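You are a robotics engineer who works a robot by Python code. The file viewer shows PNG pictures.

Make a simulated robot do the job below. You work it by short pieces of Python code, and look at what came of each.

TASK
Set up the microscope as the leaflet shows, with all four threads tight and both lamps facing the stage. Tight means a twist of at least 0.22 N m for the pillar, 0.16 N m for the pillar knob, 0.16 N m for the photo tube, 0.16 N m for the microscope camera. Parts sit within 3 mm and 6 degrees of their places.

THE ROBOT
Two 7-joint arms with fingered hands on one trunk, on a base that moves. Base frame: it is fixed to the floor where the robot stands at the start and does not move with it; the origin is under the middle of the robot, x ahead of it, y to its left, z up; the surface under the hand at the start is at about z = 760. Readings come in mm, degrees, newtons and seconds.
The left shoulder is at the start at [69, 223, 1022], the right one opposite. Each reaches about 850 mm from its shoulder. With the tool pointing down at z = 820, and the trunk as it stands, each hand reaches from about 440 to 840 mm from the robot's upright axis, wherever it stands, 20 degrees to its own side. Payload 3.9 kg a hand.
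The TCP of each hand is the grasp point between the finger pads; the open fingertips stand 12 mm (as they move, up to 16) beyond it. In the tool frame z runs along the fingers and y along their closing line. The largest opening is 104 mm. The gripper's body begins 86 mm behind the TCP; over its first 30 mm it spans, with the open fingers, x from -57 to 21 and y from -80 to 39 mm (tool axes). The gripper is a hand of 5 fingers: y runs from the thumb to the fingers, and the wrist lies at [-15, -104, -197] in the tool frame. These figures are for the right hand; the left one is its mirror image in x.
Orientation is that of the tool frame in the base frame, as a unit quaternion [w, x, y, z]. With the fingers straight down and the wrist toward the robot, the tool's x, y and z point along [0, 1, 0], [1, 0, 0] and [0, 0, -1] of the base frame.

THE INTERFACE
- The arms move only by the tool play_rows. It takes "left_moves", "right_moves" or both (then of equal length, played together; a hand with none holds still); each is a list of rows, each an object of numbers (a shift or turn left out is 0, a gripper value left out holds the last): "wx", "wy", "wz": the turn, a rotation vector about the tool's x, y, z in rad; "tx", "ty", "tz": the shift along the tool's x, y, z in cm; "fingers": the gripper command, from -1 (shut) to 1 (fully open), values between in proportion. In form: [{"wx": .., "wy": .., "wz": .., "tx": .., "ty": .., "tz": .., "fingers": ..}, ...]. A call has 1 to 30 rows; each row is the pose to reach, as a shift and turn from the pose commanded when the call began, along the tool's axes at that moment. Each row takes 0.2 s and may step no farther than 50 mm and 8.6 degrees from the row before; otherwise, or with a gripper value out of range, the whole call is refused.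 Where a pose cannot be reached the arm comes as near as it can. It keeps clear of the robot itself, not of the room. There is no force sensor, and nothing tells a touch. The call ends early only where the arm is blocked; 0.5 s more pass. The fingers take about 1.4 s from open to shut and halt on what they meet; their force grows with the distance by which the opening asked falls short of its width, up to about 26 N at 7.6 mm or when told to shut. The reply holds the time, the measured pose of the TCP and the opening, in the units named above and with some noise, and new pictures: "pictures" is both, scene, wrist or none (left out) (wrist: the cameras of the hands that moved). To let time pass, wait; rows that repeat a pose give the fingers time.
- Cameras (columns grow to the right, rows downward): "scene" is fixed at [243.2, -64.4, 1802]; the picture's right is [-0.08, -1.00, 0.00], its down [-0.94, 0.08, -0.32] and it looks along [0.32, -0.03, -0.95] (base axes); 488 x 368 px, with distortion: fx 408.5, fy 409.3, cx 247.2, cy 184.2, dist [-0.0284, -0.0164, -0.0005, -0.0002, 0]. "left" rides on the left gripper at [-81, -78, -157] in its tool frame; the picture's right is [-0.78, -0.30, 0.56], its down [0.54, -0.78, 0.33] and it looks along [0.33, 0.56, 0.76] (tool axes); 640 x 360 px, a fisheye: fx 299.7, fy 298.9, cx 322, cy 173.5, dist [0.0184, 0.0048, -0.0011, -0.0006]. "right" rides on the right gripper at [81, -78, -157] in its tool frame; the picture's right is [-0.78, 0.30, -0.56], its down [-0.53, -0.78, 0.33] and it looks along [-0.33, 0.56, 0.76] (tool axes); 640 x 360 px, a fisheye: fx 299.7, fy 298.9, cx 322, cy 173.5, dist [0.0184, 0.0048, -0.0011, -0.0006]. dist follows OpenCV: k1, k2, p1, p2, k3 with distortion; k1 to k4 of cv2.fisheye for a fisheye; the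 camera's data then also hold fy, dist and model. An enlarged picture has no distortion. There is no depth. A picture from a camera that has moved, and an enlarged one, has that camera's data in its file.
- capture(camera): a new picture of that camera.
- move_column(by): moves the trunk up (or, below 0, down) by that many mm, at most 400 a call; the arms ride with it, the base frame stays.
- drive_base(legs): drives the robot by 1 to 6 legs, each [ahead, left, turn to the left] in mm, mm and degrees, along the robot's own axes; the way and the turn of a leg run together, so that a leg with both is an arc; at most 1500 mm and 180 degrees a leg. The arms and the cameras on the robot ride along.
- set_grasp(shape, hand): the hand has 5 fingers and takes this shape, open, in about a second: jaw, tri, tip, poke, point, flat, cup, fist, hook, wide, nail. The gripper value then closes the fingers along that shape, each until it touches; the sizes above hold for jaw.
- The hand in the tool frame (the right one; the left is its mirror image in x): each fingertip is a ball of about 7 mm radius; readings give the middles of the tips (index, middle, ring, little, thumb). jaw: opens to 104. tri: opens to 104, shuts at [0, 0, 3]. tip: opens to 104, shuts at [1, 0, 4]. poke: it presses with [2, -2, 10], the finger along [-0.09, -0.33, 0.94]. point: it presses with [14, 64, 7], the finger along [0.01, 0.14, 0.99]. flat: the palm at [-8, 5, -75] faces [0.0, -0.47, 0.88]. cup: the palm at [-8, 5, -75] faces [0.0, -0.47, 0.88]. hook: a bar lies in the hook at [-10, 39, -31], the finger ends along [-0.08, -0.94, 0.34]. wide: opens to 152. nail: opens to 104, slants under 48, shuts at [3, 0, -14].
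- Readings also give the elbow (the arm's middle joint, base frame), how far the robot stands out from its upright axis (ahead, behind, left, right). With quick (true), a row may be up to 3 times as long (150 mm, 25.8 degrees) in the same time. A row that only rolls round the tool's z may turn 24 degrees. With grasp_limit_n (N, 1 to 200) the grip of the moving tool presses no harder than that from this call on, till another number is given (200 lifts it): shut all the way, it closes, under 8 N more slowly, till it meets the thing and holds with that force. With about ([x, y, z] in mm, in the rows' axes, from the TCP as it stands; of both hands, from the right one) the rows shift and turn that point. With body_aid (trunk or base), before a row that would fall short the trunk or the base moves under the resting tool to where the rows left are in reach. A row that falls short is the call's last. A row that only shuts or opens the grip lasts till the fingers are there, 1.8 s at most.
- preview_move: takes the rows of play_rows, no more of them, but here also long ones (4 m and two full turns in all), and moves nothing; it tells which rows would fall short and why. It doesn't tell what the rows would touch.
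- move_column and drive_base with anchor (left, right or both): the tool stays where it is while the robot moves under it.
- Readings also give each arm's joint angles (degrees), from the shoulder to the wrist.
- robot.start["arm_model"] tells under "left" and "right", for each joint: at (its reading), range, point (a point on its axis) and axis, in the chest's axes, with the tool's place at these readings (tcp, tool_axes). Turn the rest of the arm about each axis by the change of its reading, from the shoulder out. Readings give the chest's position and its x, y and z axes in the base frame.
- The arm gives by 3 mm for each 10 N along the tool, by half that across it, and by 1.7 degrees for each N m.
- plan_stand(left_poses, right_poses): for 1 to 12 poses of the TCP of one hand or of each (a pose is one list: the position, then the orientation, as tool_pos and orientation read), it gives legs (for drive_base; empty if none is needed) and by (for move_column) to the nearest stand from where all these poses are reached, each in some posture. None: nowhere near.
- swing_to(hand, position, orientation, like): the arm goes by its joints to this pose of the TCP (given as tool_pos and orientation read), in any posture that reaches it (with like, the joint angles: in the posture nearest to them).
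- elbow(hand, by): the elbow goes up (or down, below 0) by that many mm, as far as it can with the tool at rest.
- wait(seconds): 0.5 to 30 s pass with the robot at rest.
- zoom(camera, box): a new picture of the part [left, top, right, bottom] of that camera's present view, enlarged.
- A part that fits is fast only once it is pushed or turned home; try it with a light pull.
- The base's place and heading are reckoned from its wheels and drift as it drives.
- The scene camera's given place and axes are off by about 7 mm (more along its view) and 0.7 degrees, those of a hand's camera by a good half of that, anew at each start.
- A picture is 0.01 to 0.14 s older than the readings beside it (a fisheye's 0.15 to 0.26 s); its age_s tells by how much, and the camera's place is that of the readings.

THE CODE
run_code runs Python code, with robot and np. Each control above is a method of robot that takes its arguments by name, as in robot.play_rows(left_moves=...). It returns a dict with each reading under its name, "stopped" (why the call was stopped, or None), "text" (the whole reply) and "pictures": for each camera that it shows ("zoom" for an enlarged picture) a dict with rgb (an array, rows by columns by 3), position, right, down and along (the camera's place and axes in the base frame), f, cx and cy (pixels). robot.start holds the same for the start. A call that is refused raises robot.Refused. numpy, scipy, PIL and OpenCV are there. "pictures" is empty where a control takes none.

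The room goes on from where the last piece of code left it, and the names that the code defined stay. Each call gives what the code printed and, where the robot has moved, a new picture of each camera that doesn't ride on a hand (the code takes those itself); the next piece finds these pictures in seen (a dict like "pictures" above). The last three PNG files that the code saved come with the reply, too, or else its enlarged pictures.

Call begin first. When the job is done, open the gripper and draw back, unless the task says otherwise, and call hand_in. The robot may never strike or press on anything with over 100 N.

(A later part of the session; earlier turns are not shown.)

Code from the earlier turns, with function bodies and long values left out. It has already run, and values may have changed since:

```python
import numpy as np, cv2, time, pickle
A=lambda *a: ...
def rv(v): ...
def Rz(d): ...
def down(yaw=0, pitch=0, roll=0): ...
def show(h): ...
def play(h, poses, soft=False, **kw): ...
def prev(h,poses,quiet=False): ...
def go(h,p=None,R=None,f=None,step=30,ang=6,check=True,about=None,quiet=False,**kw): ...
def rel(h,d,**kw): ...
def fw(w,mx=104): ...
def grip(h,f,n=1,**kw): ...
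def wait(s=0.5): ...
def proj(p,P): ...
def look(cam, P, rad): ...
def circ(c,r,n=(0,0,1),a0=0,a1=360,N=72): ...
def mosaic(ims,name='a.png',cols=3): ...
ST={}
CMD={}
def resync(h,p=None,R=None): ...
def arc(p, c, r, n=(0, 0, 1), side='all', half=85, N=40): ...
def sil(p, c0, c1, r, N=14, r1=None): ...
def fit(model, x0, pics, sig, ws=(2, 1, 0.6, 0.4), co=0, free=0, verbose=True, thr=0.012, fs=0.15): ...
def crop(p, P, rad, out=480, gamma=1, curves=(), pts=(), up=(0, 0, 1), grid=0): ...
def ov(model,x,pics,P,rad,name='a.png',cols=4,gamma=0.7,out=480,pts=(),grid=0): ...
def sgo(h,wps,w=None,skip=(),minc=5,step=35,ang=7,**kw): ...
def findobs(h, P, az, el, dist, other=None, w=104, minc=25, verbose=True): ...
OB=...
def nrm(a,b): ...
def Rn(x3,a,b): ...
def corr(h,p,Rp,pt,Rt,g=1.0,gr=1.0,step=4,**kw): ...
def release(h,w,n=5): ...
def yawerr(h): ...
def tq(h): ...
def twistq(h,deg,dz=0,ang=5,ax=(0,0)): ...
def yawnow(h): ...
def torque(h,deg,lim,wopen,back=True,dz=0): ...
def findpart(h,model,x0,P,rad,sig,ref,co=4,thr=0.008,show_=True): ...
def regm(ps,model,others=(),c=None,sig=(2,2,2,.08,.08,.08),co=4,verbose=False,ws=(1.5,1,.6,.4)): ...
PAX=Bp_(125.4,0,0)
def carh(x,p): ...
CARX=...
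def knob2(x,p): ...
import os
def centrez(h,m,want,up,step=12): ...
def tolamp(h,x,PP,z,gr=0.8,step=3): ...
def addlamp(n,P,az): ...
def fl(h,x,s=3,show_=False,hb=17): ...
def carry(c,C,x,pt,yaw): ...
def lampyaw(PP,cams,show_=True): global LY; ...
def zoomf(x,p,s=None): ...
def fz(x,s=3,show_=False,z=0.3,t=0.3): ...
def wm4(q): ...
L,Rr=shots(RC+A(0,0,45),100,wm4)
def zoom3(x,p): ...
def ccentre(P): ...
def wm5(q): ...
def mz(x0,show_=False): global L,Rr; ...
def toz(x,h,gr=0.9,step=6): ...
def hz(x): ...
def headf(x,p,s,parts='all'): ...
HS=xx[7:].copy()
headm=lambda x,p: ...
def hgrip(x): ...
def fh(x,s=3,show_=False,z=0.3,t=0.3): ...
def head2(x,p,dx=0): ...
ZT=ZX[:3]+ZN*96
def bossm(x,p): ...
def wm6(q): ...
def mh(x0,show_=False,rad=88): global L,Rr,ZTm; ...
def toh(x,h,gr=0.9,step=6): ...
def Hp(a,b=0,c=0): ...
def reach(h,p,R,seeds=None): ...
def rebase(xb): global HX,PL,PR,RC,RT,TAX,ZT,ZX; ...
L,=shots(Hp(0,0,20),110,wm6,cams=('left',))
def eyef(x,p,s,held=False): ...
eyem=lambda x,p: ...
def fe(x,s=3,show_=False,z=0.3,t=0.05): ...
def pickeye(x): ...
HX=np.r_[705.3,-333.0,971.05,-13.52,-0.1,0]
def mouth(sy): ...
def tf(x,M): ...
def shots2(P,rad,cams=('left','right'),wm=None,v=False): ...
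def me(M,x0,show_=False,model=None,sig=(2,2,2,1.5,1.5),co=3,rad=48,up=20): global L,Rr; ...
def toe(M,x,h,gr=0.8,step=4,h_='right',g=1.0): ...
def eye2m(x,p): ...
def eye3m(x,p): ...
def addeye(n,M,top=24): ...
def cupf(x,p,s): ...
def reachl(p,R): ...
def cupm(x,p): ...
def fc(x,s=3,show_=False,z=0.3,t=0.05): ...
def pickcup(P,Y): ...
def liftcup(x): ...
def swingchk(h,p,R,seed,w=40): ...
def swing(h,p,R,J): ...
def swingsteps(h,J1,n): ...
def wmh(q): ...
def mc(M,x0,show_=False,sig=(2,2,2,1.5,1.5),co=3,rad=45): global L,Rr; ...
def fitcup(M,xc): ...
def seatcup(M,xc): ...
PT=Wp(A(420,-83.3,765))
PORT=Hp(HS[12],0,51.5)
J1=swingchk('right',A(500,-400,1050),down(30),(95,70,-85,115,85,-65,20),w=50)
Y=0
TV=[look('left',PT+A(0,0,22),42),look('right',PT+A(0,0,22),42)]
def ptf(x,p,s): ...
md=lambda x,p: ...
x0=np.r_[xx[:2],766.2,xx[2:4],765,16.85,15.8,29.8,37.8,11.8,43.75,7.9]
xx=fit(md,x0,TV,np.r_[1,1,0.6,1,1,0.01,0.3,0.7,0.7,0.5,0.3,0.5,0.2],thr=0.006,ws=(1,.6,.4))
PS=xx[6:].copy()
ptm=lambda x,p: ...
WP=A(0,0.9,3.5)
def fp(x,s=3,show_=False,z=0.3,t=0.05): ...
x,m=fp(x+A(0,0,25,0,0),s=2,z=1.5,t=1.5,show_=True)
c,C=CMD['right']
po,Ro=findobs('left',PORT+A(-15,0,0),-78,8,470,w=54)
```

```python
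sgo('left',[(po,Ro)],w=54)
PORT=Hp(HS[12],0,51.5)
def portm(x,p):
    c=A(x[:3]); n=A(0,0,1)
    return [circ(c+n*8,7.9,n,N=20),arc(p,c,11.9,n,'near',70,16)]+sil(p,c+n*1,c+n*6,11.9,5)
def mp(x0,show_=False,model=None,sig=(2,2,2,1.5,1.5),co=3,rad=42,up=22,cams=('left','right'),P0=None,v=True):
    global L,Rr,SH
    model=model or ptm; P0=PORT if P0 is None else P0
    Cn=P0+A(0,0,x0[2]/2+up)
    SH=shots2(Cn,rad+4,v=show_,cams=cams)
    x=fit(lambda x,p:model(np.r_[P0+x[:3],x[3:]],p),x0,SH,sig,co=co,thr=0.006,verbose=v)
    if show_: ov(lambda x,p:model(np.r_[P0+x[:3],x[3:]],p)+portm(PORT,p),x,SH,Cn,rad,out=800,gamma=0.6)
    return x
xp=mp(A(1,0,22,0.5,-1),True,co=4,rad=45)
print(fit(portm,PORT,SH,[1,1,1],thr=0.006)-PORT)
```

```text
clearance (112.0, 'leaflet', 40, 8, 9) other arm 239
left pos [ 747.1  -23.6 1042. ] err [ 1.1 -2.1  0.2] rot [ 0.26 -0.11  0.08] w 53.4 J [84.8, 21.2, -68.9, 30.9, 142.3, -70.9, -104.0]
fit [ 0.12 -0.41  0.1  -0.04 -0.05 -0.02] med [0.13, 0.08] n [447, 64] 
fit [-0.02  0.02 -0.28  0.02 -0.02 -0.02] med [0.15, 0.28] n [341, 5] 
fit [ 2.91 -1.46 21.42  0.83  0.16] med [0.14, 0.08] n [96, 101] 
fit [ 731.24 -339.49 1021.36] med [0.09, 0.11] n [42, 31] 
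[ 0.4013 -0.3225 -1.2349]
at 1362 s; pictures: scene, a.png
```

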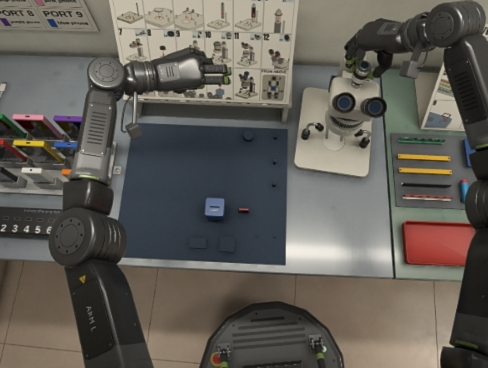

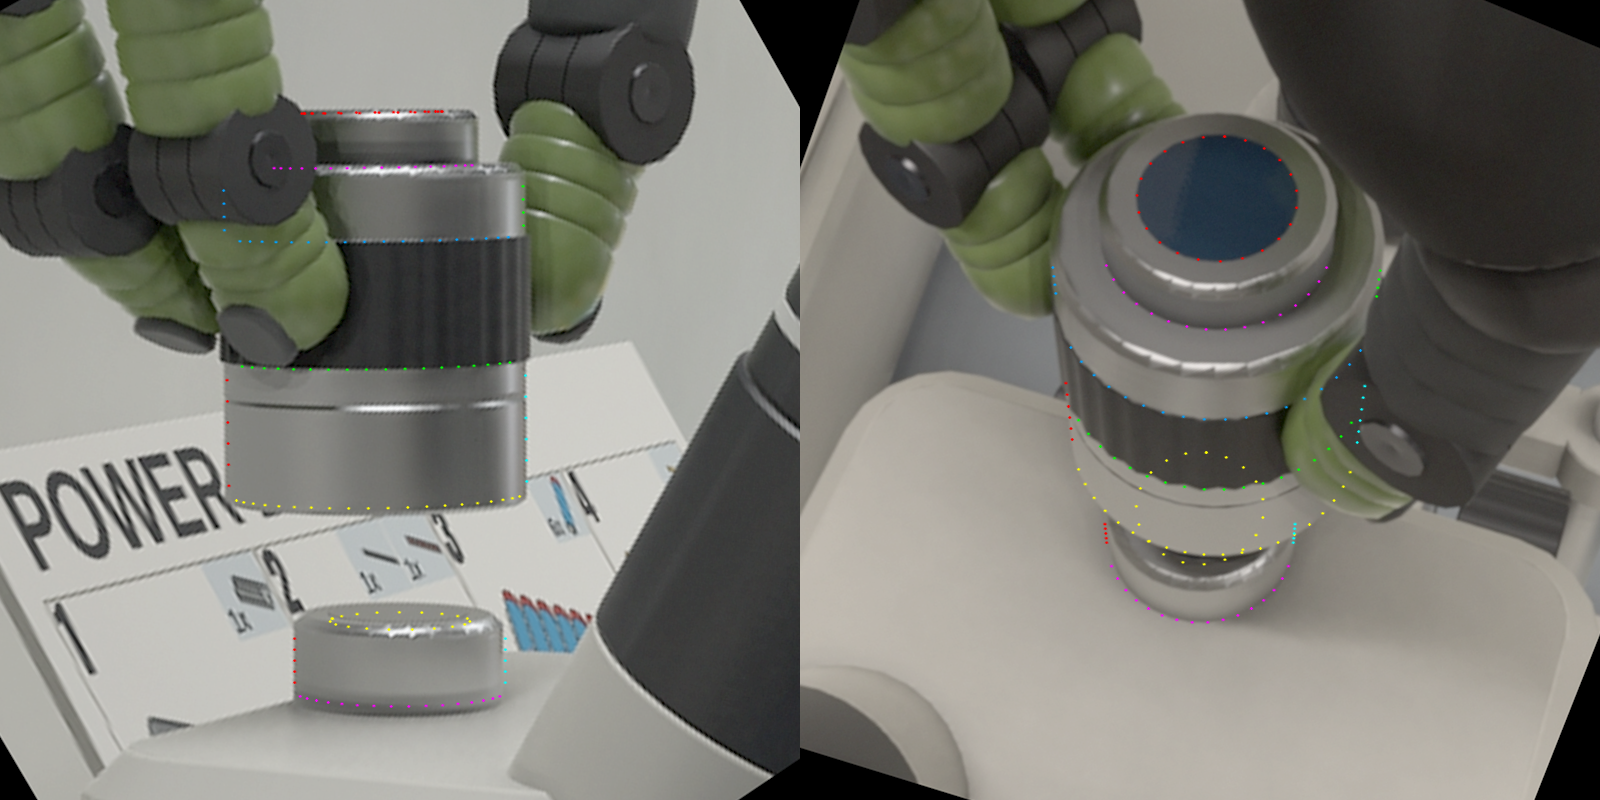

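```python
def portm(x,p):
    c=A(x[:3]); n=A(0,0,1)
    return [circ(c+n*9.6,7.9,n,N=20),arc(p,c,11.8,n,'near',70,16)]+sil(p,c+n*2.5,c+n*7.5,11.8,6)
PORT0=PORT.copy(); PORT=fit(portm,PORT+A(0.1,0,-1.2),SH,[0.5,0.5,0.3],thr=0.006); print(PORT-PORT0)
xp[:3]+=PORT0-PORT
def top_(x,h,P0=None,gr=0.8,g=1.0,step=4):
    P0=PORT if P0 is None else P0
    corr('right',P0+x[:3],Rn(0,x[3],x[4]),P0+A(x[0]*(1-g),x[1]*(1-g),h),Rn(0,HX[4],HX[5]),gr=gr,step=step); return A(0,0,h,0,0)
xp=mp(top_(xp,14))
xp=mp(top_(xp,11.5,g=0.9),True)
```

```text
fit [ 731.14 -339.45 1021.31] med [0.04, 0.08] n [42, 27] 
[ 0.2988 -0.2904 -1.2806]
right pos [ 727.9 -338.  1064.5] err [ 0.1  0.1 -1. ] rot [-0.03  0.34  0.12] w 25.7 J [92.0, 28.5, -64.4, 48.4, 91.4, -76.3, -31.9]
fit [-0.17  0.96 14.4   0.51  0.62] med [0.11, 0.07] n [88, 100] 
right pos [ 727.9 -338.7 1062.5] err [ 0.2  0.5 -0. ] rot [-0.04  0.16  0.02] w 25.7 J [91.1, 29.5, -63.9, 50.1, 91.6, -75.2, -31.7]
fit [ 0.12 -0.52  0.09 -0.03 -0.04 -0.02] med [0.13, 0.1] n [450, 63] 
fit [ 0.05  0.14 -0.56  0.03 -0.02 -0.04] med [0.16, 0.06] n [335, 5] 
fit [-0.32  0.66 11.25 -0.33 -0.07] med [0.12, 0.07] n [97, 100]
at 1365 s; pictures: scene, a.png
```

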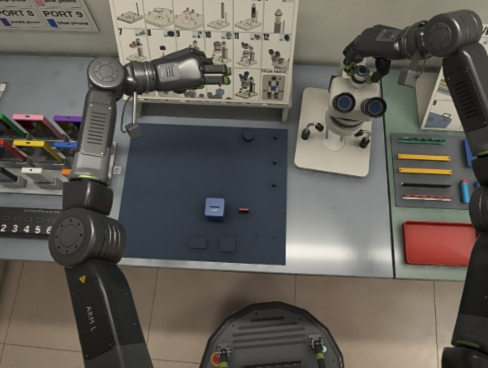

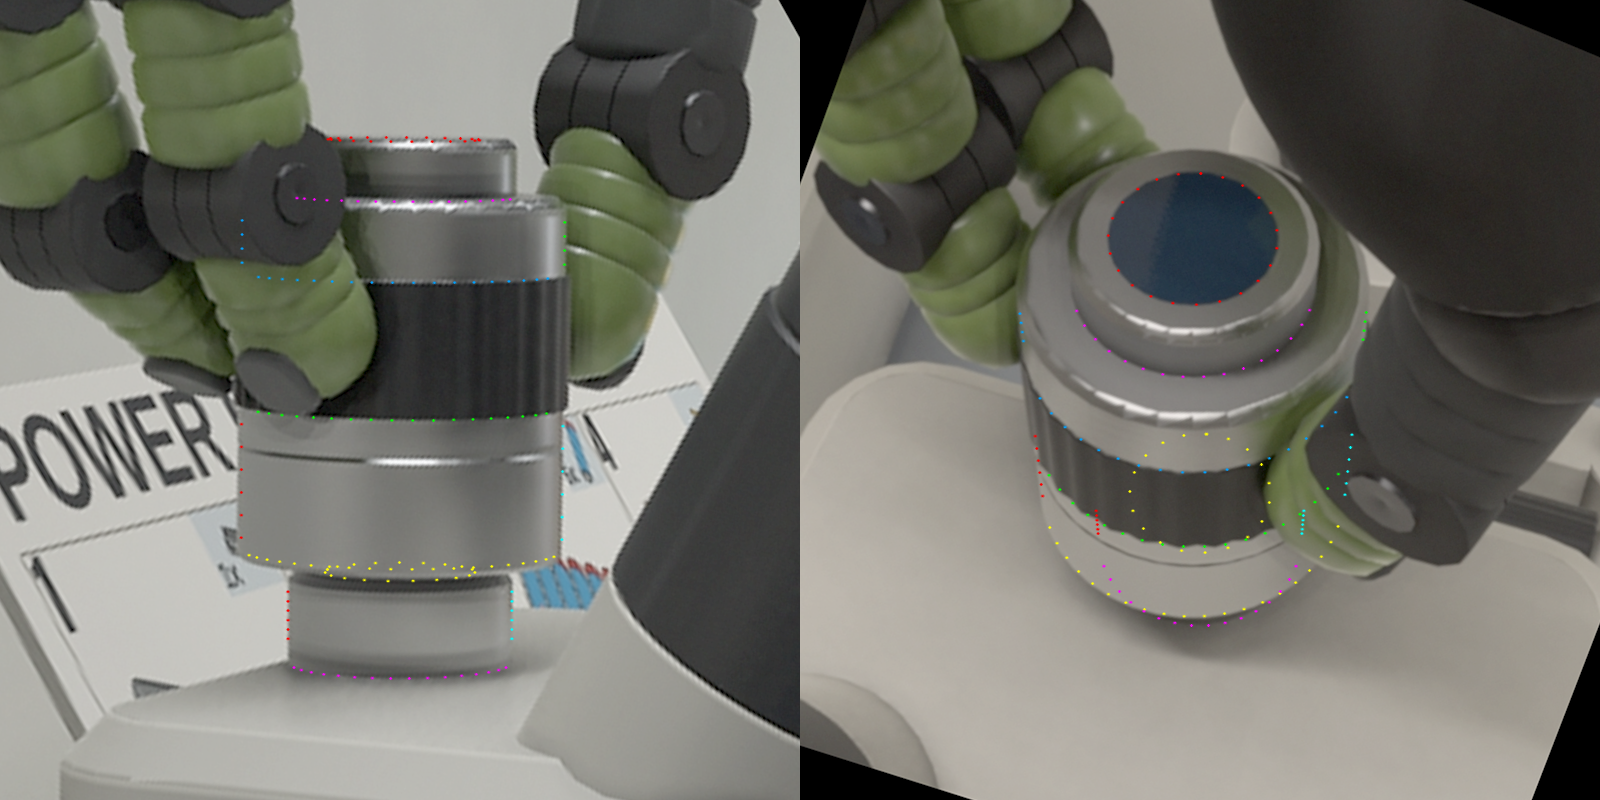

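```python
kw=dict(sig=(1,1,1.5,1,1),co=2)
xp=mp(top_(xp,7,g=0.8,gr=0.5,step=2),**kw)
for k in range(4):
    z0=xp[2]; rel('right',A(-xp[0]*0.3,-xp[1]*0.3,-1.8),step=2); xp=mp(xp-A(0,0,0.9,0,0),**kw)
    if z0-xp[2]<0.6: break
xp=mp(xp,True,**kw)
```

```text
right pos [ 727.7 -339.8 1056.5] err [-0.4 -0.1 -1.8] rot [-0.01  0.05  0.02] w 25.7 J [90.6, 29.8, -63.9, 50.5, 91.5, -74.9, -31.7]
fit [-0.72 -0.11  6.96 -0.16 -0.15] med [0.12, 0.07] n [92, 101] 
right pos [ 728.3 -338.9 1057.4] err [0.  0.8 0.9] rot [-0.01  0.05  0.02] w 25.7 J [90.6, 29.6, -63.9, 50.3, 91.5, -74.8, -31.7]
fit [-0.1   0.53  6.34 -0.01  0.01] med [0.14, 0.06] n [94, 101] 
right pos [ 727.7 -339.8 1053.5] err [-0.6  0.  -1.2] rot [-0.01  0.05  0.02] w 25.8 J [90.3, 29.6, -63.9, 50.2, 91.4, -74.6, -31.9]
fit [-0.05  0.22  3.08  0.22  0.1 ] med [0.15, 0.08] n [93, 101] 
right pos [ 727.6 -339.9 1053.2] err [-0.7 -0.   0.3] rot [ 0.06 -0.1  -0.02] w 26.2 J [90.2, 29.6, -63.8, 50.3, 91.4, -74.5, -31.9]
fit [-0.1   0.26  3.04  0.32  0.12] med [0.15, 0.08] n [95, 102] 
fit [ 0.11 -0.32  0.09 -0.04 -0.03 -0.01] med [0.12, 0.1] n [441, 51] 
fit [-0.07  0.05 -0.31  0.01 -0.01 -0.01] med [0.15, 0.18] n [338, 6] 
fit [-0.09  0.23  3.03  0.34  0.14] med [0.15, 0.07] n [97, 101]
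at 1370 s; pictures: scene, a.png
```

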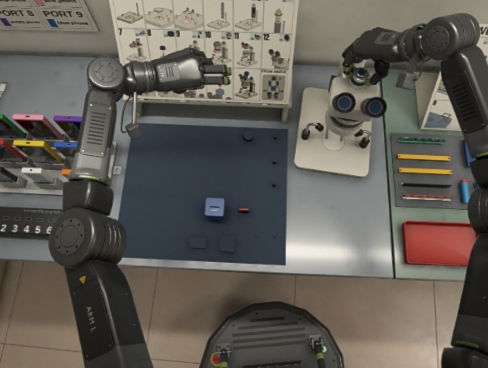

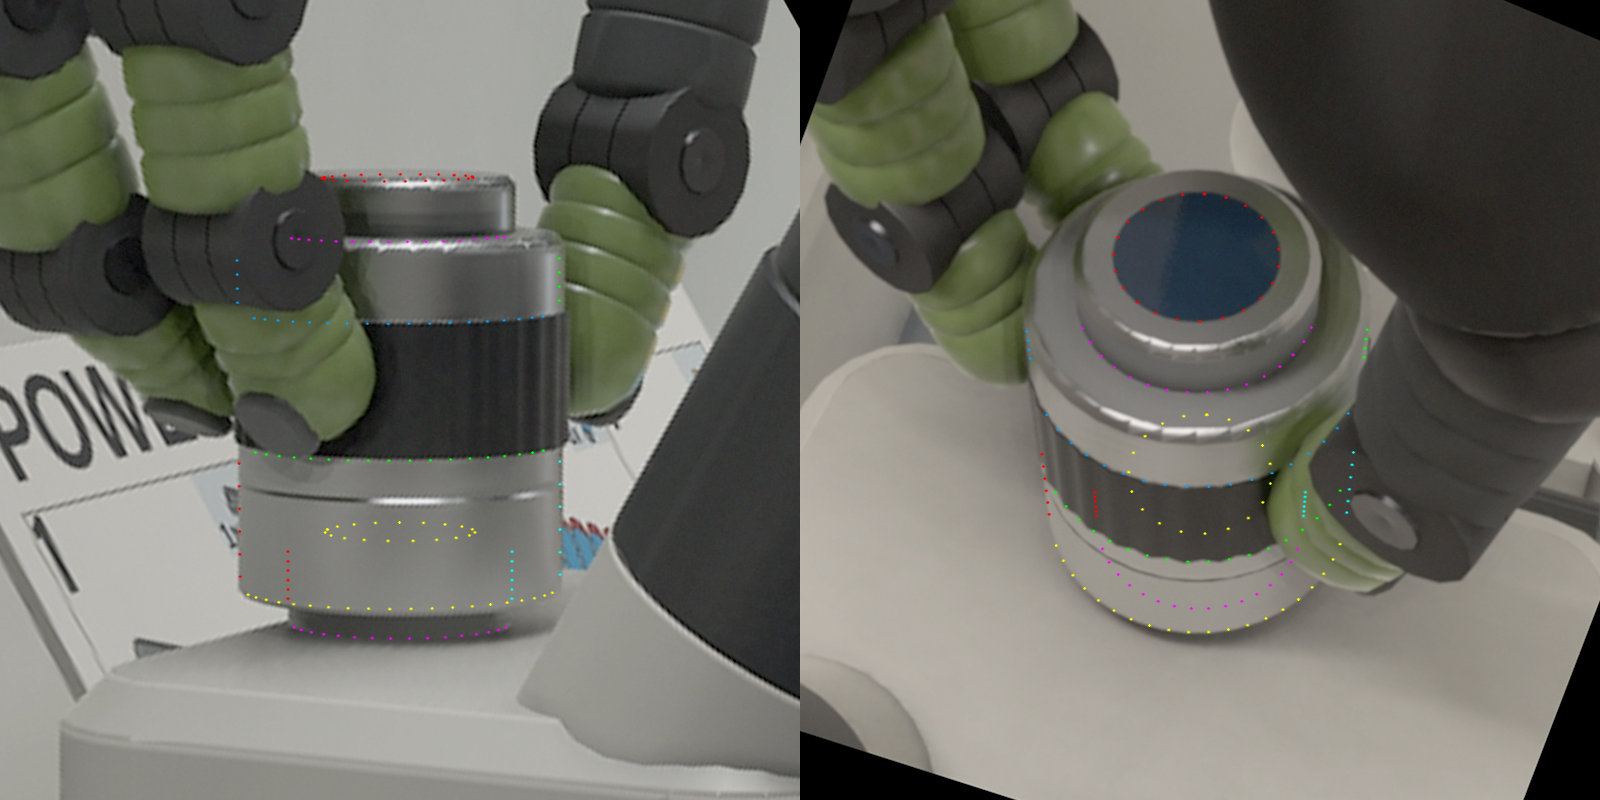

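```python
def headyaw():
    a=look('left',Hp(20,0,-10),135)
    regm([a],lambda q:bossm(ZT,q)+[c for i,c in enumerate(carh(CARX,q)) if i in (1,2,5,6,7)]+knob2(np.r_[PAX+A(0.1,0,205),0,0],q),c=ZT)
    x=fit(lambda x,p:[c for i,c in enumerate(headm(np.r_[HX[:3]+x[:3],HX[3]+x[3],HX[4:]],p)) if i not in (0,3,6)],np.zeros(4),[a],[0.3,0.3,0.4,2],thr=0.007,verbose=False,ws=(2,1.4,1,.6,.4))
    return x.round(2)
print(headyaw())
c,C=CMD['right']; print(prev('right',[(c,Rz(-a)@C) for a in (30,60,90,112)]))
rel('right',A(0,0,-1.0),quiet=True)
def pz(z): return mp(A(0,0,z,0,0),sig=(0.3,0.3,1,0.2,0.2),co=1,cams=('left',),v=False)[2]
twistq('right',-55,-0.15,ang=4,ax=(0.1,-0.2)); print(pz(3),headyaw())
twistq('right',-55,-0.15,ang=4,ax=(0.1,-0.2)); show('right'); z=pz(2.8); print(z,headyaw())
xp=mp(A(0,0,z,0,0),True,**kw)
```

```text
[ 0.04  0.14 -0.64  0.01]
True
2.8433091543076343 [ 0.03  0.14 -0.64  0.11]
right pos [ 728.5 -338.6 1052.9] err [0.4 1.6 1.3] rot [-0.02  0.07  0.02] w 25.7 J [94.9, 13.9, -77.5, 50.8, 44.5, -103.8, 87.9]
2.8933026335172984 [ 0.02  0.13 -0.69  0.05]
fit [ 0.08 -0.29  0.07 -0.01 -0.03  0.  ] med [0.14, 0.11] n [443, 56] 
fit [ 0.08  0.13  0.13 -0.02 -0.02  0.02] med [0.18, 0.09] n [236, 5] 
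fit [-0.09 -0.03  2.61 -0.9  -0.88] med [0.16, 0.09] n [80, 104]
at 1378 s; pictures: scene, a.png
```

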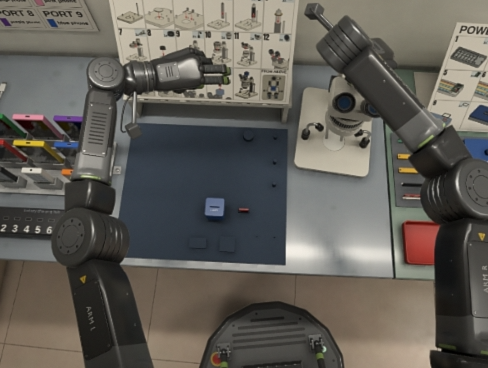

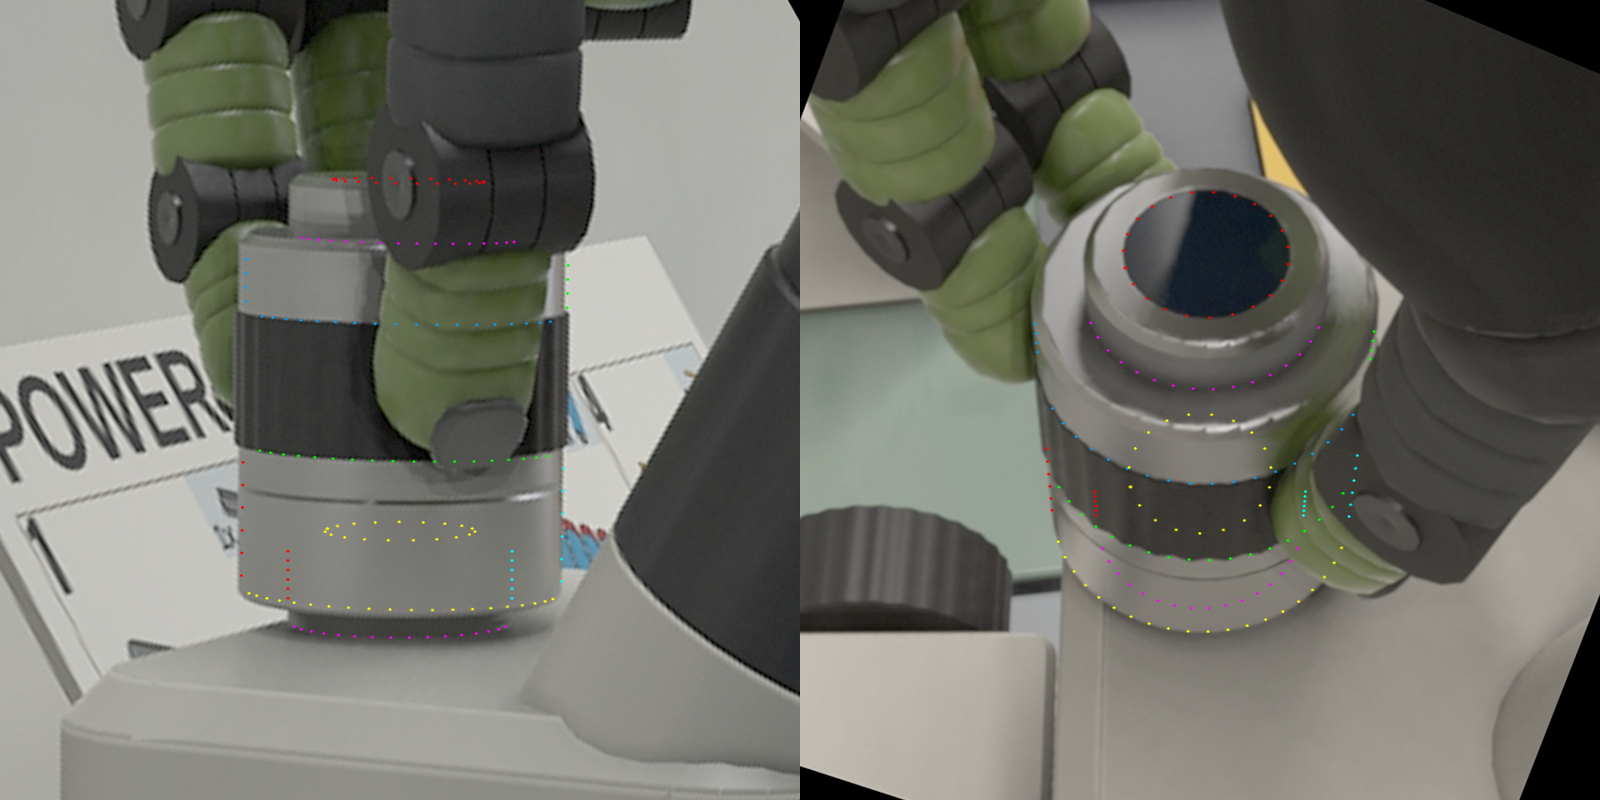

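```python
def pz(z):
    p,=shots2(PORT+A(0,0,22),44,cams=('left',)); ST['pzpic']=p
    def md(x,p):
        c=PORT+x; n=A(0,0,1)
        return [arc(p,c+n*PS[1],17.1,n,'near',50,24),arc(p,c+n*PS[2],17.1,n,'near',50,24)]+sil(p,c+n*2,c+n*11,16.9,8)
    return fit(md,A(0,0,z),[p],[0.3,0.3,1],co=1,thr=0.008,verbose=False)[2]
def stroke2(h,P,y0,y1,pitch,lim,wopen,push=0,ang=7):
    grip(h,-1,n=2,grasp_limit_n=lim)
    if push: rel(h,A(0,0,-push),quiet=True)
    twistq(h,y1-y0,pitch*(y1-y0)/360,ang=ang,ax=(0,0.3)); ye=yawerr(h); t=A(ST['r'][h+'_fingertips']); sh=(t[0,0]+t[1,0])/2-t[4,0]
    if push: rel(h,A(0,0,push),quiet=True)
    c,C=CMD[h]; w0=ST['r'][h+'_gripper_width']; play(h,[(c,C,fw(a)) for a in (w0,wopen,wopen)])
    go(h,P+A(0,0,pitch*(y1-y0)/360),down(y0),ang=8.4,check=False,quiet=True)
    return round(ye,2),round(sh,1)
rel('right',A(0,0,1.3),quiet=True)
release('right',46,n=3)
P=A(728.1,-339.6,1053.2)
go('right',P,down(50),ang=8.4,check=False)
z=pz(2.8); print(z)
for k in range(3):
    o=stroke2('right',P,50,-60,1.0,10,46,push=1.3); z0=z; z=pz(z-0.2); P=P+A(0,0,z-z0); print(k,o,'z',round(z,2))
print(headyaw())
```

```text
right width 44.5
right pos [ 728.1 -341.  1053.4] err [ 0.  -1.4  0.2] rot [0.15 0.07 0.12] w 44.5 J [88.9, 28.2, -61.3, 48.5, 89.0, -76.3, -32.6]
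2.801069505428071
right width 27.5 tips [[9.7, 19.5, 4.6], [-8.2, 20.9, 3.9], [-24.3, -6.5, -62.6], [-35.9, -7.8, -67.8], [0.2, -21.4, 2.4]]
0 (np.float64(-0.19), np.float64(1.8)) z 2.49
right width 24.9 tips [[10.1, 19.7, 5.2], [-9.7, 21.2, 3.7], [-25.1, -5.8, -62.5], [-35.8, -8.3, -68.5], [-1.1, -21.7, 2.9]]
1 (np.float64(-0.03), np.float64(0.7)) z 2.2
right width 28.2 tips [[9.4, 19.9, 3.8], [-8.1, 20.1, 3.2], [-25.6, -7.2, -58.9], [-34.7, -8.1, -65.5], [-0.6, -22.8, 2.6]]
2 (np.float64(-0.07), np.float64(-1.2)) z 1.9
[-0.18  0.1  -0.6  -0.57]
at 1421 s; pictures: scene, 2711_zoom.png, 2712_zoom.png, 2713_zoom.png
```

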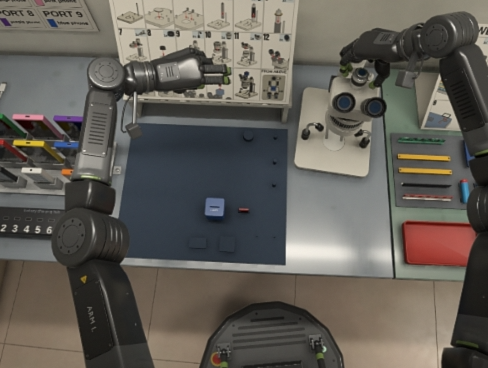

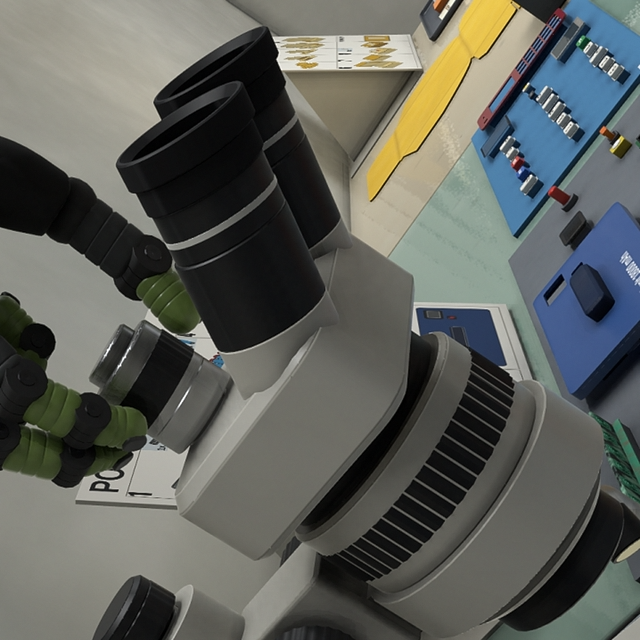

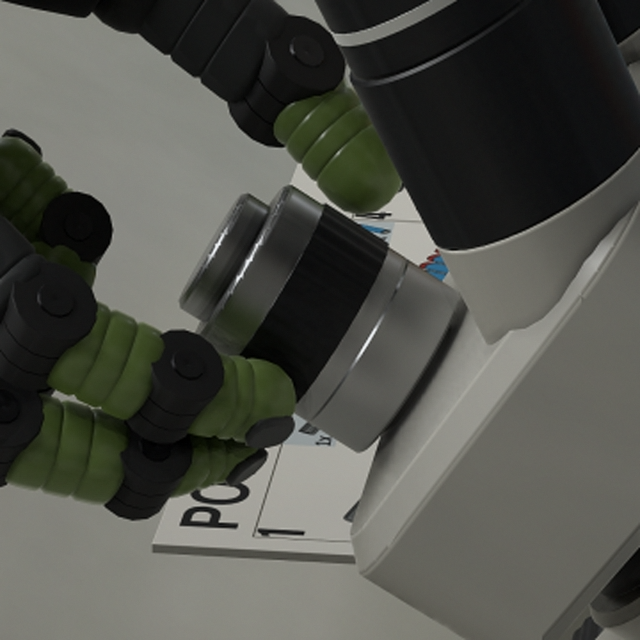

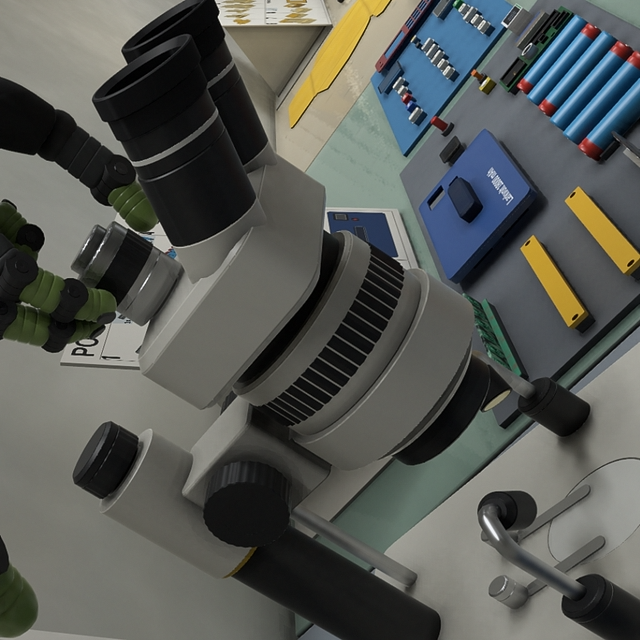

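```python
for k in range(5):
    o=stroke2('right',P,50,-60,1.0,10,46); z0=z; z=pz(z-0.3); P=P+A(0,0,z-z0); hy=headyaw(); print(k,o,'z',round(z,2),'head',hy)
    if z0-z<0.17 or abs(hy[3])>2.5: break
p=ST['pzpic']; mosaic([crop(p,PORT+A(0,0,20),40,out=700,gamma=0.6)],cols=1)
```

```text
right width 27.8 tips [[9.4, 19.0, 3.9], [-7.4, 20.9, 3.5], [-25.1, -6.5, -59.3], [-36.0, -8.0, -64.7], [0.3, -22.7, 3.2]]
0 (np.float64(-0.31), np.float64(0.6)) z 1.49 head [-0.25  0.1  -0.61 -1.09]
right width 27.1 tips [[8.9, 19.4, 4.0], [-8.6, 21.8, 4.1], [-25.7, -6.8, -61.3], [-35.7, -9.0, -67.2], [0.1, -23.6, 3.4]]
1 (np.float64(-0.17), np.float64(0.9)) z 1.17 head [-0.32  0.09 -0.61 -1.09]
right width 27.8 tips [[8.7, 18.6, 3.6], [-9.4, 20.2, 3.0], [-25.3, -6.9, -62.0], [-36.0, -7.6, -66.6], [0.1, -22.5, 2.9]]
2 (np.float64(-0.37), np.float64(-0.2)) z 0.85 head [-0.3   0.07 -0.57 -1.18]
right width 28.6 tips [[8.8, 19.6, 4.5], [-10.1, 20.9, 2.0], [-25.5, -6.8, -59.8], [-36.3, -7.6, -66.4], [0.2, -22.3, 3.1]]
3 (np.float64(-0.29), np.float64(-1.7)) z 0.55 head [-0.28  0.08 -0.59 -1.19]
right width 28.8 tips [[9.4, 19.3, 4.3], [-7.8, 21.0, 3.9], [-25.7, -7.0, -59.3], [-36.1, -8.4, -65.1], [-0.4, -22.3, 3.0]]
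4 (np.float64(-0.26), np.float64(0.1)) z 0.27 head [-0.32  0.09 -0.58 -1.15]
at 1476 s; pictures: scene, a.png
```

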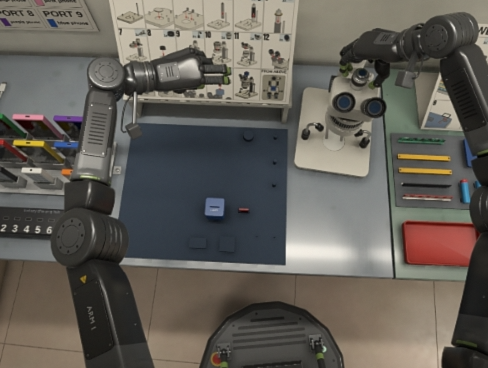

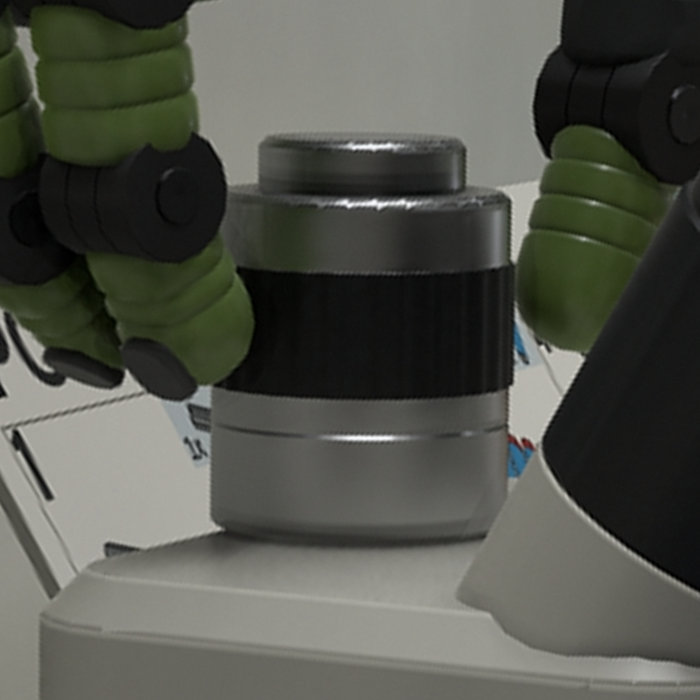

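```python
grip('right',-1,n=2,grasp_limit_n=12); tq('right')
for k in range(8):
    twistq('right',-14,-0.04,ang=5,ax=(0,0.3)); a,b=tq('right'); hy=headyaw()
    t=A(ST['r']['right_fingertips']); dx=(t[0,0]+t[1,0])/2-t[4,0]; print('     shear',round(dx,1),'head',hy)
    if abs(dx)>3.5 or (a+b)/2>0.45 or hy[3]<-2.3: break
```

```text
right width 29.8 tips [[9.1, 19.7, 2.8], [-8.2, 21.5, 2.5], [-24.9, -4.9, -64.9], [-36.5, -6.2, -70.6], [-0.1, -22.8, 3.0]]
   yaw 50.0 lag cam -0.26 read -0.13 tips [ 9.1 19.7  2.8] [-8.2 21.5  2.5] [ -0.1 -22.8   3. ]
   yaw 36.0 lag cam 0.03 read -0.10 tips [ 8.1 18.9  2.5] [-7.9 20.3  3.7] [ -1.  -22.2   3.2]
     shear 1.1 head [-0.26  0.1  -0.63 -1.27]
   yaw 22.0 lag cam -0.05 read -0.14 tips [ 8.9 19.5  3.1] [-7.9 20.3  3.7] [ -0.2 -21.4   2.8]
     shear 0.7 head [-0.31  0.1  -0.63 -1.28]
   yaw 8.0 lag cam 0.30 read 0.19 tips [ 8.9 19.5  3.1] [-9.  20.7  4.4] [ -0.5 -20.7   3.2]
     shear 0.5 head [-0.24  0.07 -0.62 -1.45]
   yaw -6.0 lag cam -0.15 read -0.00 tips [ 7.7 21.1  3.8] [-9.4 21.6  3.5] [ -0.3 -21.5   3.1]
     shear -0.6 head [-0.14  0.11 -0.7  -1.12]
   yaw -20.0 lag cam 0.18 read 0.05 tips [ 7.7 21.1  3.8] [-9.4 21.6  3.5] [ -0.3 -21.5   3.1]
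     shear -0.6 head [-0.19  0.1  -0.7  -1.02]
   yaw -34.0 lag cam 0.40 read 0.46 tips [ 8.8 20.1  3.6] [-8.8 21.7  2.6] [ -3.1 -21.6   2.5]
     shear 3.1 head [-0.29  0.09 -0.7  -1.08]
   yaw -48.0 lag cam 0.56 read 0.45 tips [ 8.8 20.1  3.6] [-8.8 21.7  2.6] [ -3.1 -21.6   2.5]
     shear 3.1 head [-0.2   0.1  -0.72 -1.15]
at 1486 s; pictures: scene, 2777_zoom.png, 2780_zoom.png, 2783_zoom.png
```

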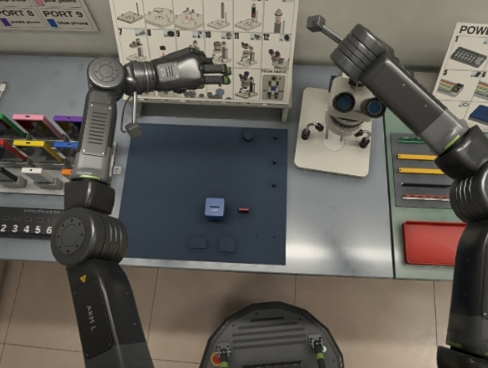

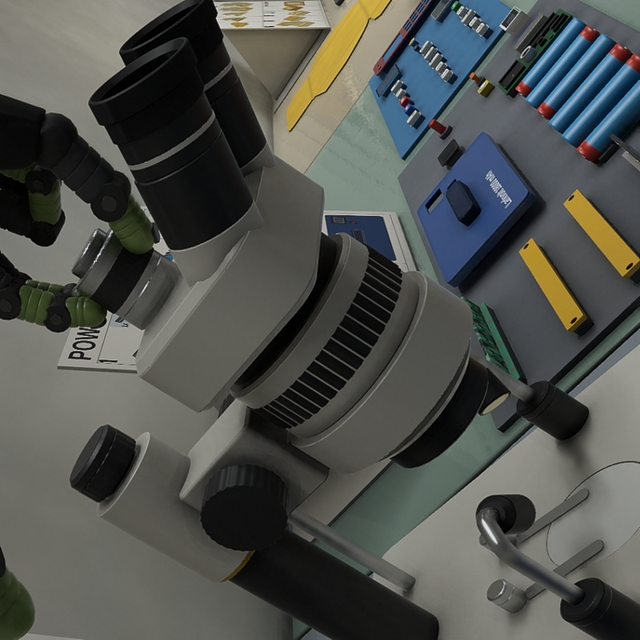

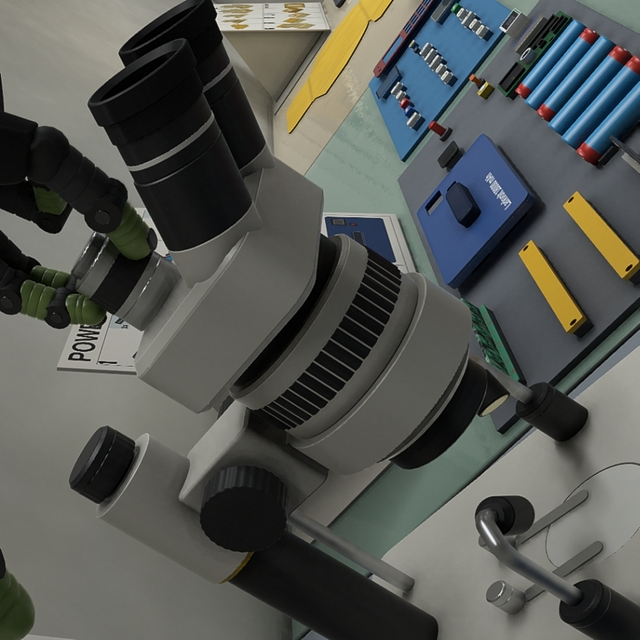

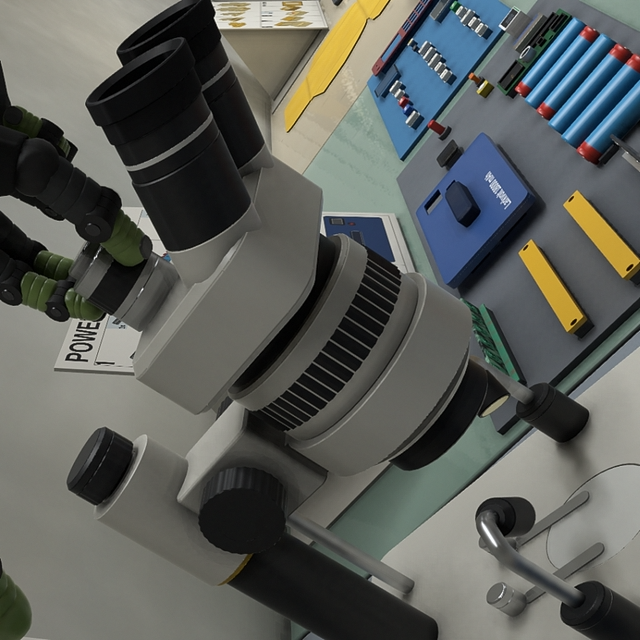

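```python
a=yawnow('right'); release('right',46,n=2); b=yawnow('right'); print(a,b,(a-b).mean()/1.7)
go('right',P,down(40),ang=8.4,check=False)
print('z',pz(0.05))
t1=torque('right',-18,200,46); print(headyaw())
t2=torque('right',-20,200,46); print(headyaw())
z=pz(0.0); print(z)
p=ST['pzpic']; mosaic([crop(p,PORT+A(0,0,20),40,out=700,gamma=0.6)],cols=1)
```

```text
right width 46.4
[0.5602 0.4535] [-0.087  -0.0566] 0.3403862794235572
right pos [ 728.3 -339.2 1052.6] err [0.2 0.4 1.9] rot [-0.  -0.   0.2] w 46.8 J [94.4, 32.5, -74.0, 56.1, 92.4, -69.3, -17.5]
z 0.09799909080065795
right width 26.7 tips [[7.3, 17.7, 3.7], [-8.9, 20.2, 4.4], [-25.1, -7.3, -60.0], [-35.9, -8.3, -64.9], [0.1, -21.8, 2.0]]
right width 45.9
== twist -18 start [ 0.05 -0.05] loaded [0.15 0.33] free [0.22 0.17] -> 0.03 N m tips [ 9.8 17.4  3.5] [-10.1  18.3   3.6] [ -1.2 -22.3   3.3]
[-0.08  0.   -0.07  1.32]
right width 26.8 tips [[8.3, 17.2, 4.1], [-9.5, 19.3, 3.2], [-24.3, -7.3, -59.2], [-35.6, -7.4, -64.6], [-0.3, -22.8, 3.2]]
right width 47.4
== twist -20 start [0.04 0.2 ] loaded [0.12 0.04] free [ 0.03 -0.05] -> 0.05 N m tips [10.3 15.7  3.3] [-9.3 18.6  3.8] [ -4.7 -23.    3. ]
[-0.04  0.01 -0.1  -0.83]
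0.13398106511320704
at 1506 s; pictures: scene, a.png
```

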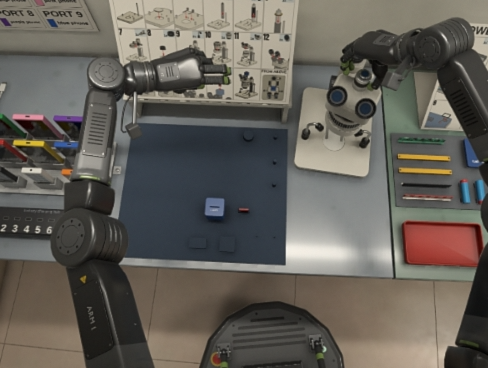

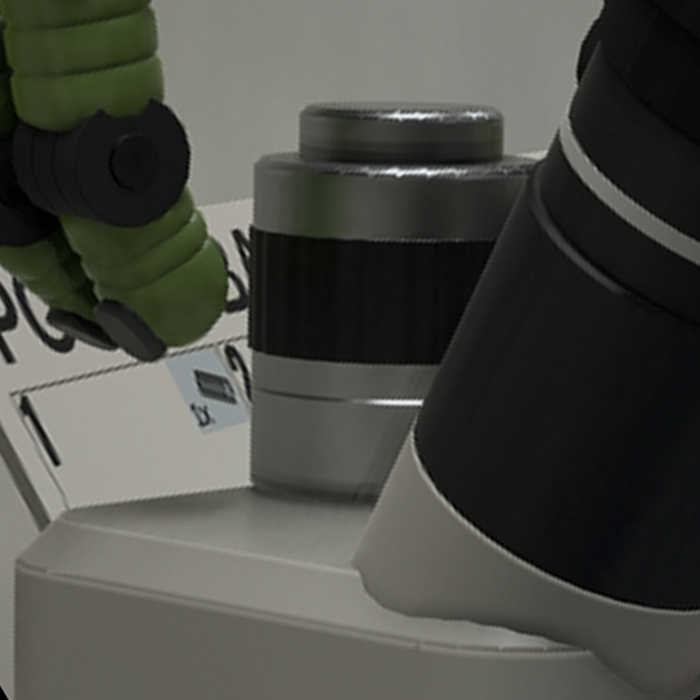

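```python
def regz(a): 
    return regm([a],lambda q:bossm(ZT,q)+[c for i,c in enumerate(carh(CARX,q)) if i in (1,2,5,6,7)]+knob2(np.r_[PAX+A(0.1,0,205),0,0],q),c=ZT)
def headall(x,p):
    R=Rn(*x[3:6]); cs=[c for i,c in enumerate(headm(x,p)) if i not in (0,3,6)]; Rt=R@rv(A(0,-np.radians(30),0)); n=Rt[:,2]; ab=np.degrees(np.arctan(n[:2]/n[2]))
    for sy in (1,-1):
        M_=x[:3]+R@A(HS[6],sy*HS[7],HS[8]); cs+=cupm(np.r_[M_+n*17.9,ab],p)+eye3m(np.r_[M_-n*21.1,ab],p)[1:5]
    return cs
def edgescore(cs,p):
    g=cv2.GaussianBlur(np.log(p['rgb'].astype(np.float32).mean(2)+8),(0,0),1.0); gx=cv2.Sobel(g,cv2.CV_32F,1,0); gy=cv2.Sobel(g,cv2.CV_32F,0,1); s=0
    for c in cs:
        uv=proj(p,c); t=np.gradient(uv,axis=0); t/=np.linalg.norm(t,axis=1)[:,None]+1e-9; u=uv.astype(np.float32)
        a=cv2.remap(gx,u[None,:,0],u[None,:,1],cv2.INTER_LINEAR)[0]; b=cv2.remap(gy,u[None,:,0],u[None,:,1],cv2.INTER_LINEAR)[0]
        s+=np.minimum(np.abs(-a*t[:,1]+b*t[:,0]),0.6).sum()
    return s
HX0=HX.copy()
def headyaw(show_=False,rng=np.arange(-40,20,0.75)):
    a=look('left',Hp(10,0,10),140); regz(a)
    sc=[edgescore(headall(np.r_[HX0[:3],HX0[3]+d,HX0[4:]],a),a) for d in rng]; d=rng[int(np.argmax(sc))]
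    x=fit(lambda x,p:headall(np.r_[HX0[:3]+x[:3],HX0[3]+x[3],HX0[4:]+x[4:]],p),A(0,0,0,d,0,0),[a],[0.4,0.4,0.6,1,0.3,0.3],thr=0.007,verbose=False,ws=(1.4,1,.6,.4))
    if show_: ov(lambda x,p:headall(np.r_[HX0[:3]+x[:3],HX0[3]+x[3],HX0[4:]+x[4:]],p)+bossm(ZT,p)+carh(CARX,p),x,[a],Hp(10,0,10),135,out=1000,gamma=0.6)
    return x.round(2)
print(headyaw(True))
```

```text
[  0.65  -0.16  -1.05 -17.63  -0.5   -0.11]
at 1506 s; pictures: a.png
```

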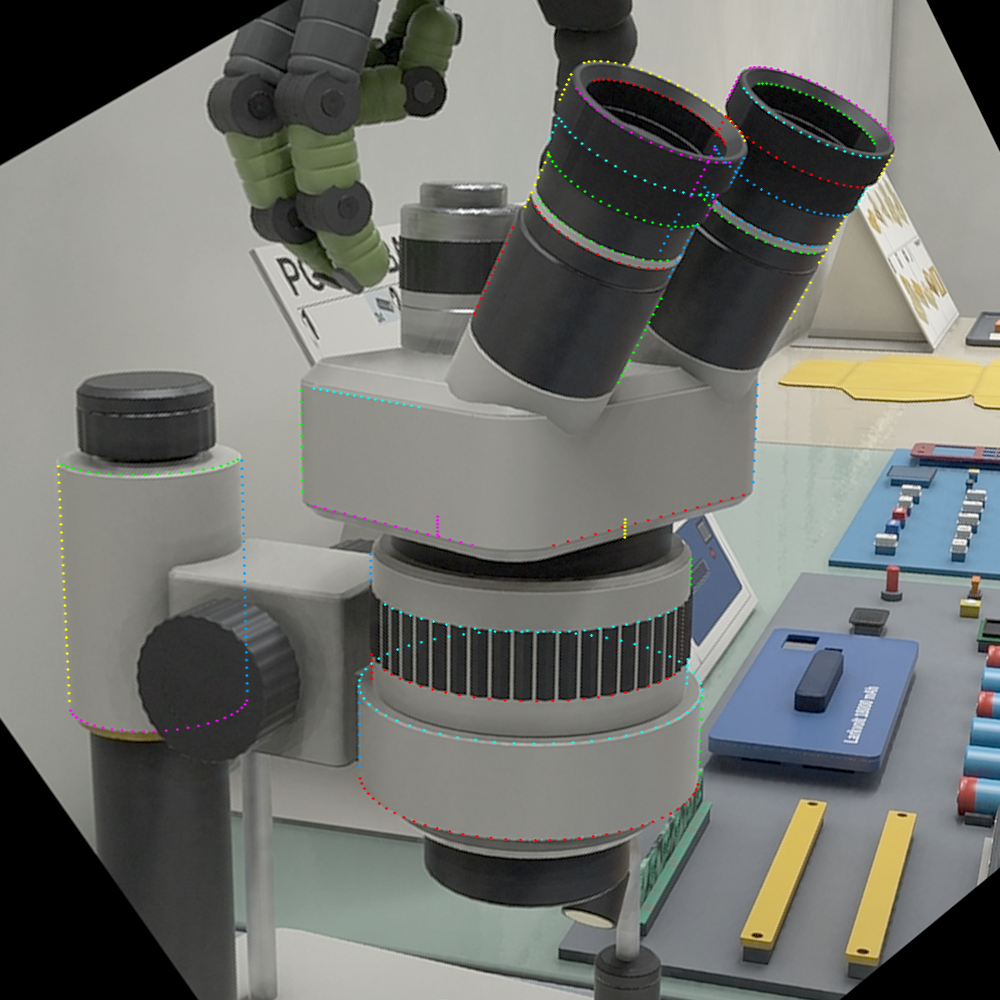

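```python
rel('right',A(0,0,45),step=10)
import glob, json
fs=sorted(glob.glob('*zoom.png')+glob.glob('/tmp/**/*zoom.png',recursive=True)); print(len(fs),fs[-5:],os.getcwd())
def ribs(p,z=-21.5):
    v=p['o']-ZT; a0=np.degrees(np.arctan2(v[1],v[0])); az=np.arange(a0-60,a0+60,0.1); out=0
    for dz in np.arange(-6,6.1,1.0):
        Pp=ZT+A(0,0,z+dz)+43.2*np.c_[np.cos(np.radians(az)),np.sin(np.radians(az)),0*az]; uv=proj(p,Pp).astype(np.float32)
        out=out+cv2.remap(p['rgb'].astype(np.float32).mean(2),uv[None,:,0],uv[None,:,1],cv2.INTER_LINEAR)[0]
    s=np.log(out+1); s-=np.convolve(s,np.ones(81)/81,'same'); s[:40]=0; s[-40:]=0; w=np.hanning(len(s))
    Ns=range(36,56); Z_=[(s*w*np.exp(-1j*N*np.radians(az))).sum() for N in Ns]; k=int(np.argmax(np.abs(Z_))); N=Ns[k]
    return N,round((-np.degrees(np.angle(Z_[k]))/N)%(360/N),2)
a=look('left',ZT+A(0,0,0),90); b=look('left',Hp(10,0,10),140); regm([b,a],lambda q:bossm(ZT,q)+[c for i,c in enumerate(carh(CARX,q)) if i in (1,2,5,6,7)]+knob2(np.r_[PAX+A(0.1,0,205),0,0],q),c=ZT)
print('now',ribs(a),ribs(b))
for nm in ('L','Rr','L0','Lq'):
    p=globals()[nm]; print(nm,p['cam'],p['o'].round())
for k in ('reg_left','reg_right'): print(k,ST[k]['o'].round())
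```

```text
right pos [ 727.6 -339.6 1096. ] err [-0.5  0.   0.3] rot [-0.05 -0.1   0.05] w 47.4 J [98.1, 30.8, -73.4, 52.9, 93.1, -72.9, -18.0]
0 [] /workdir/runs/start0
now (49, np.float64(6.71)) (49, np.float64(6.72))
L left [ 479. -302. 1167.]
Rr right [ 311. -473. 1091.]
L0 left [451. -18. 964.]
Lq left [295. 224. 916.]
reg_left [ 620.  114. 1090.]
reg_right [ 760. -226. 1210.]
at 1508 s; pictures: scene, 2815_zoom.png, 2816_zoom.png
```

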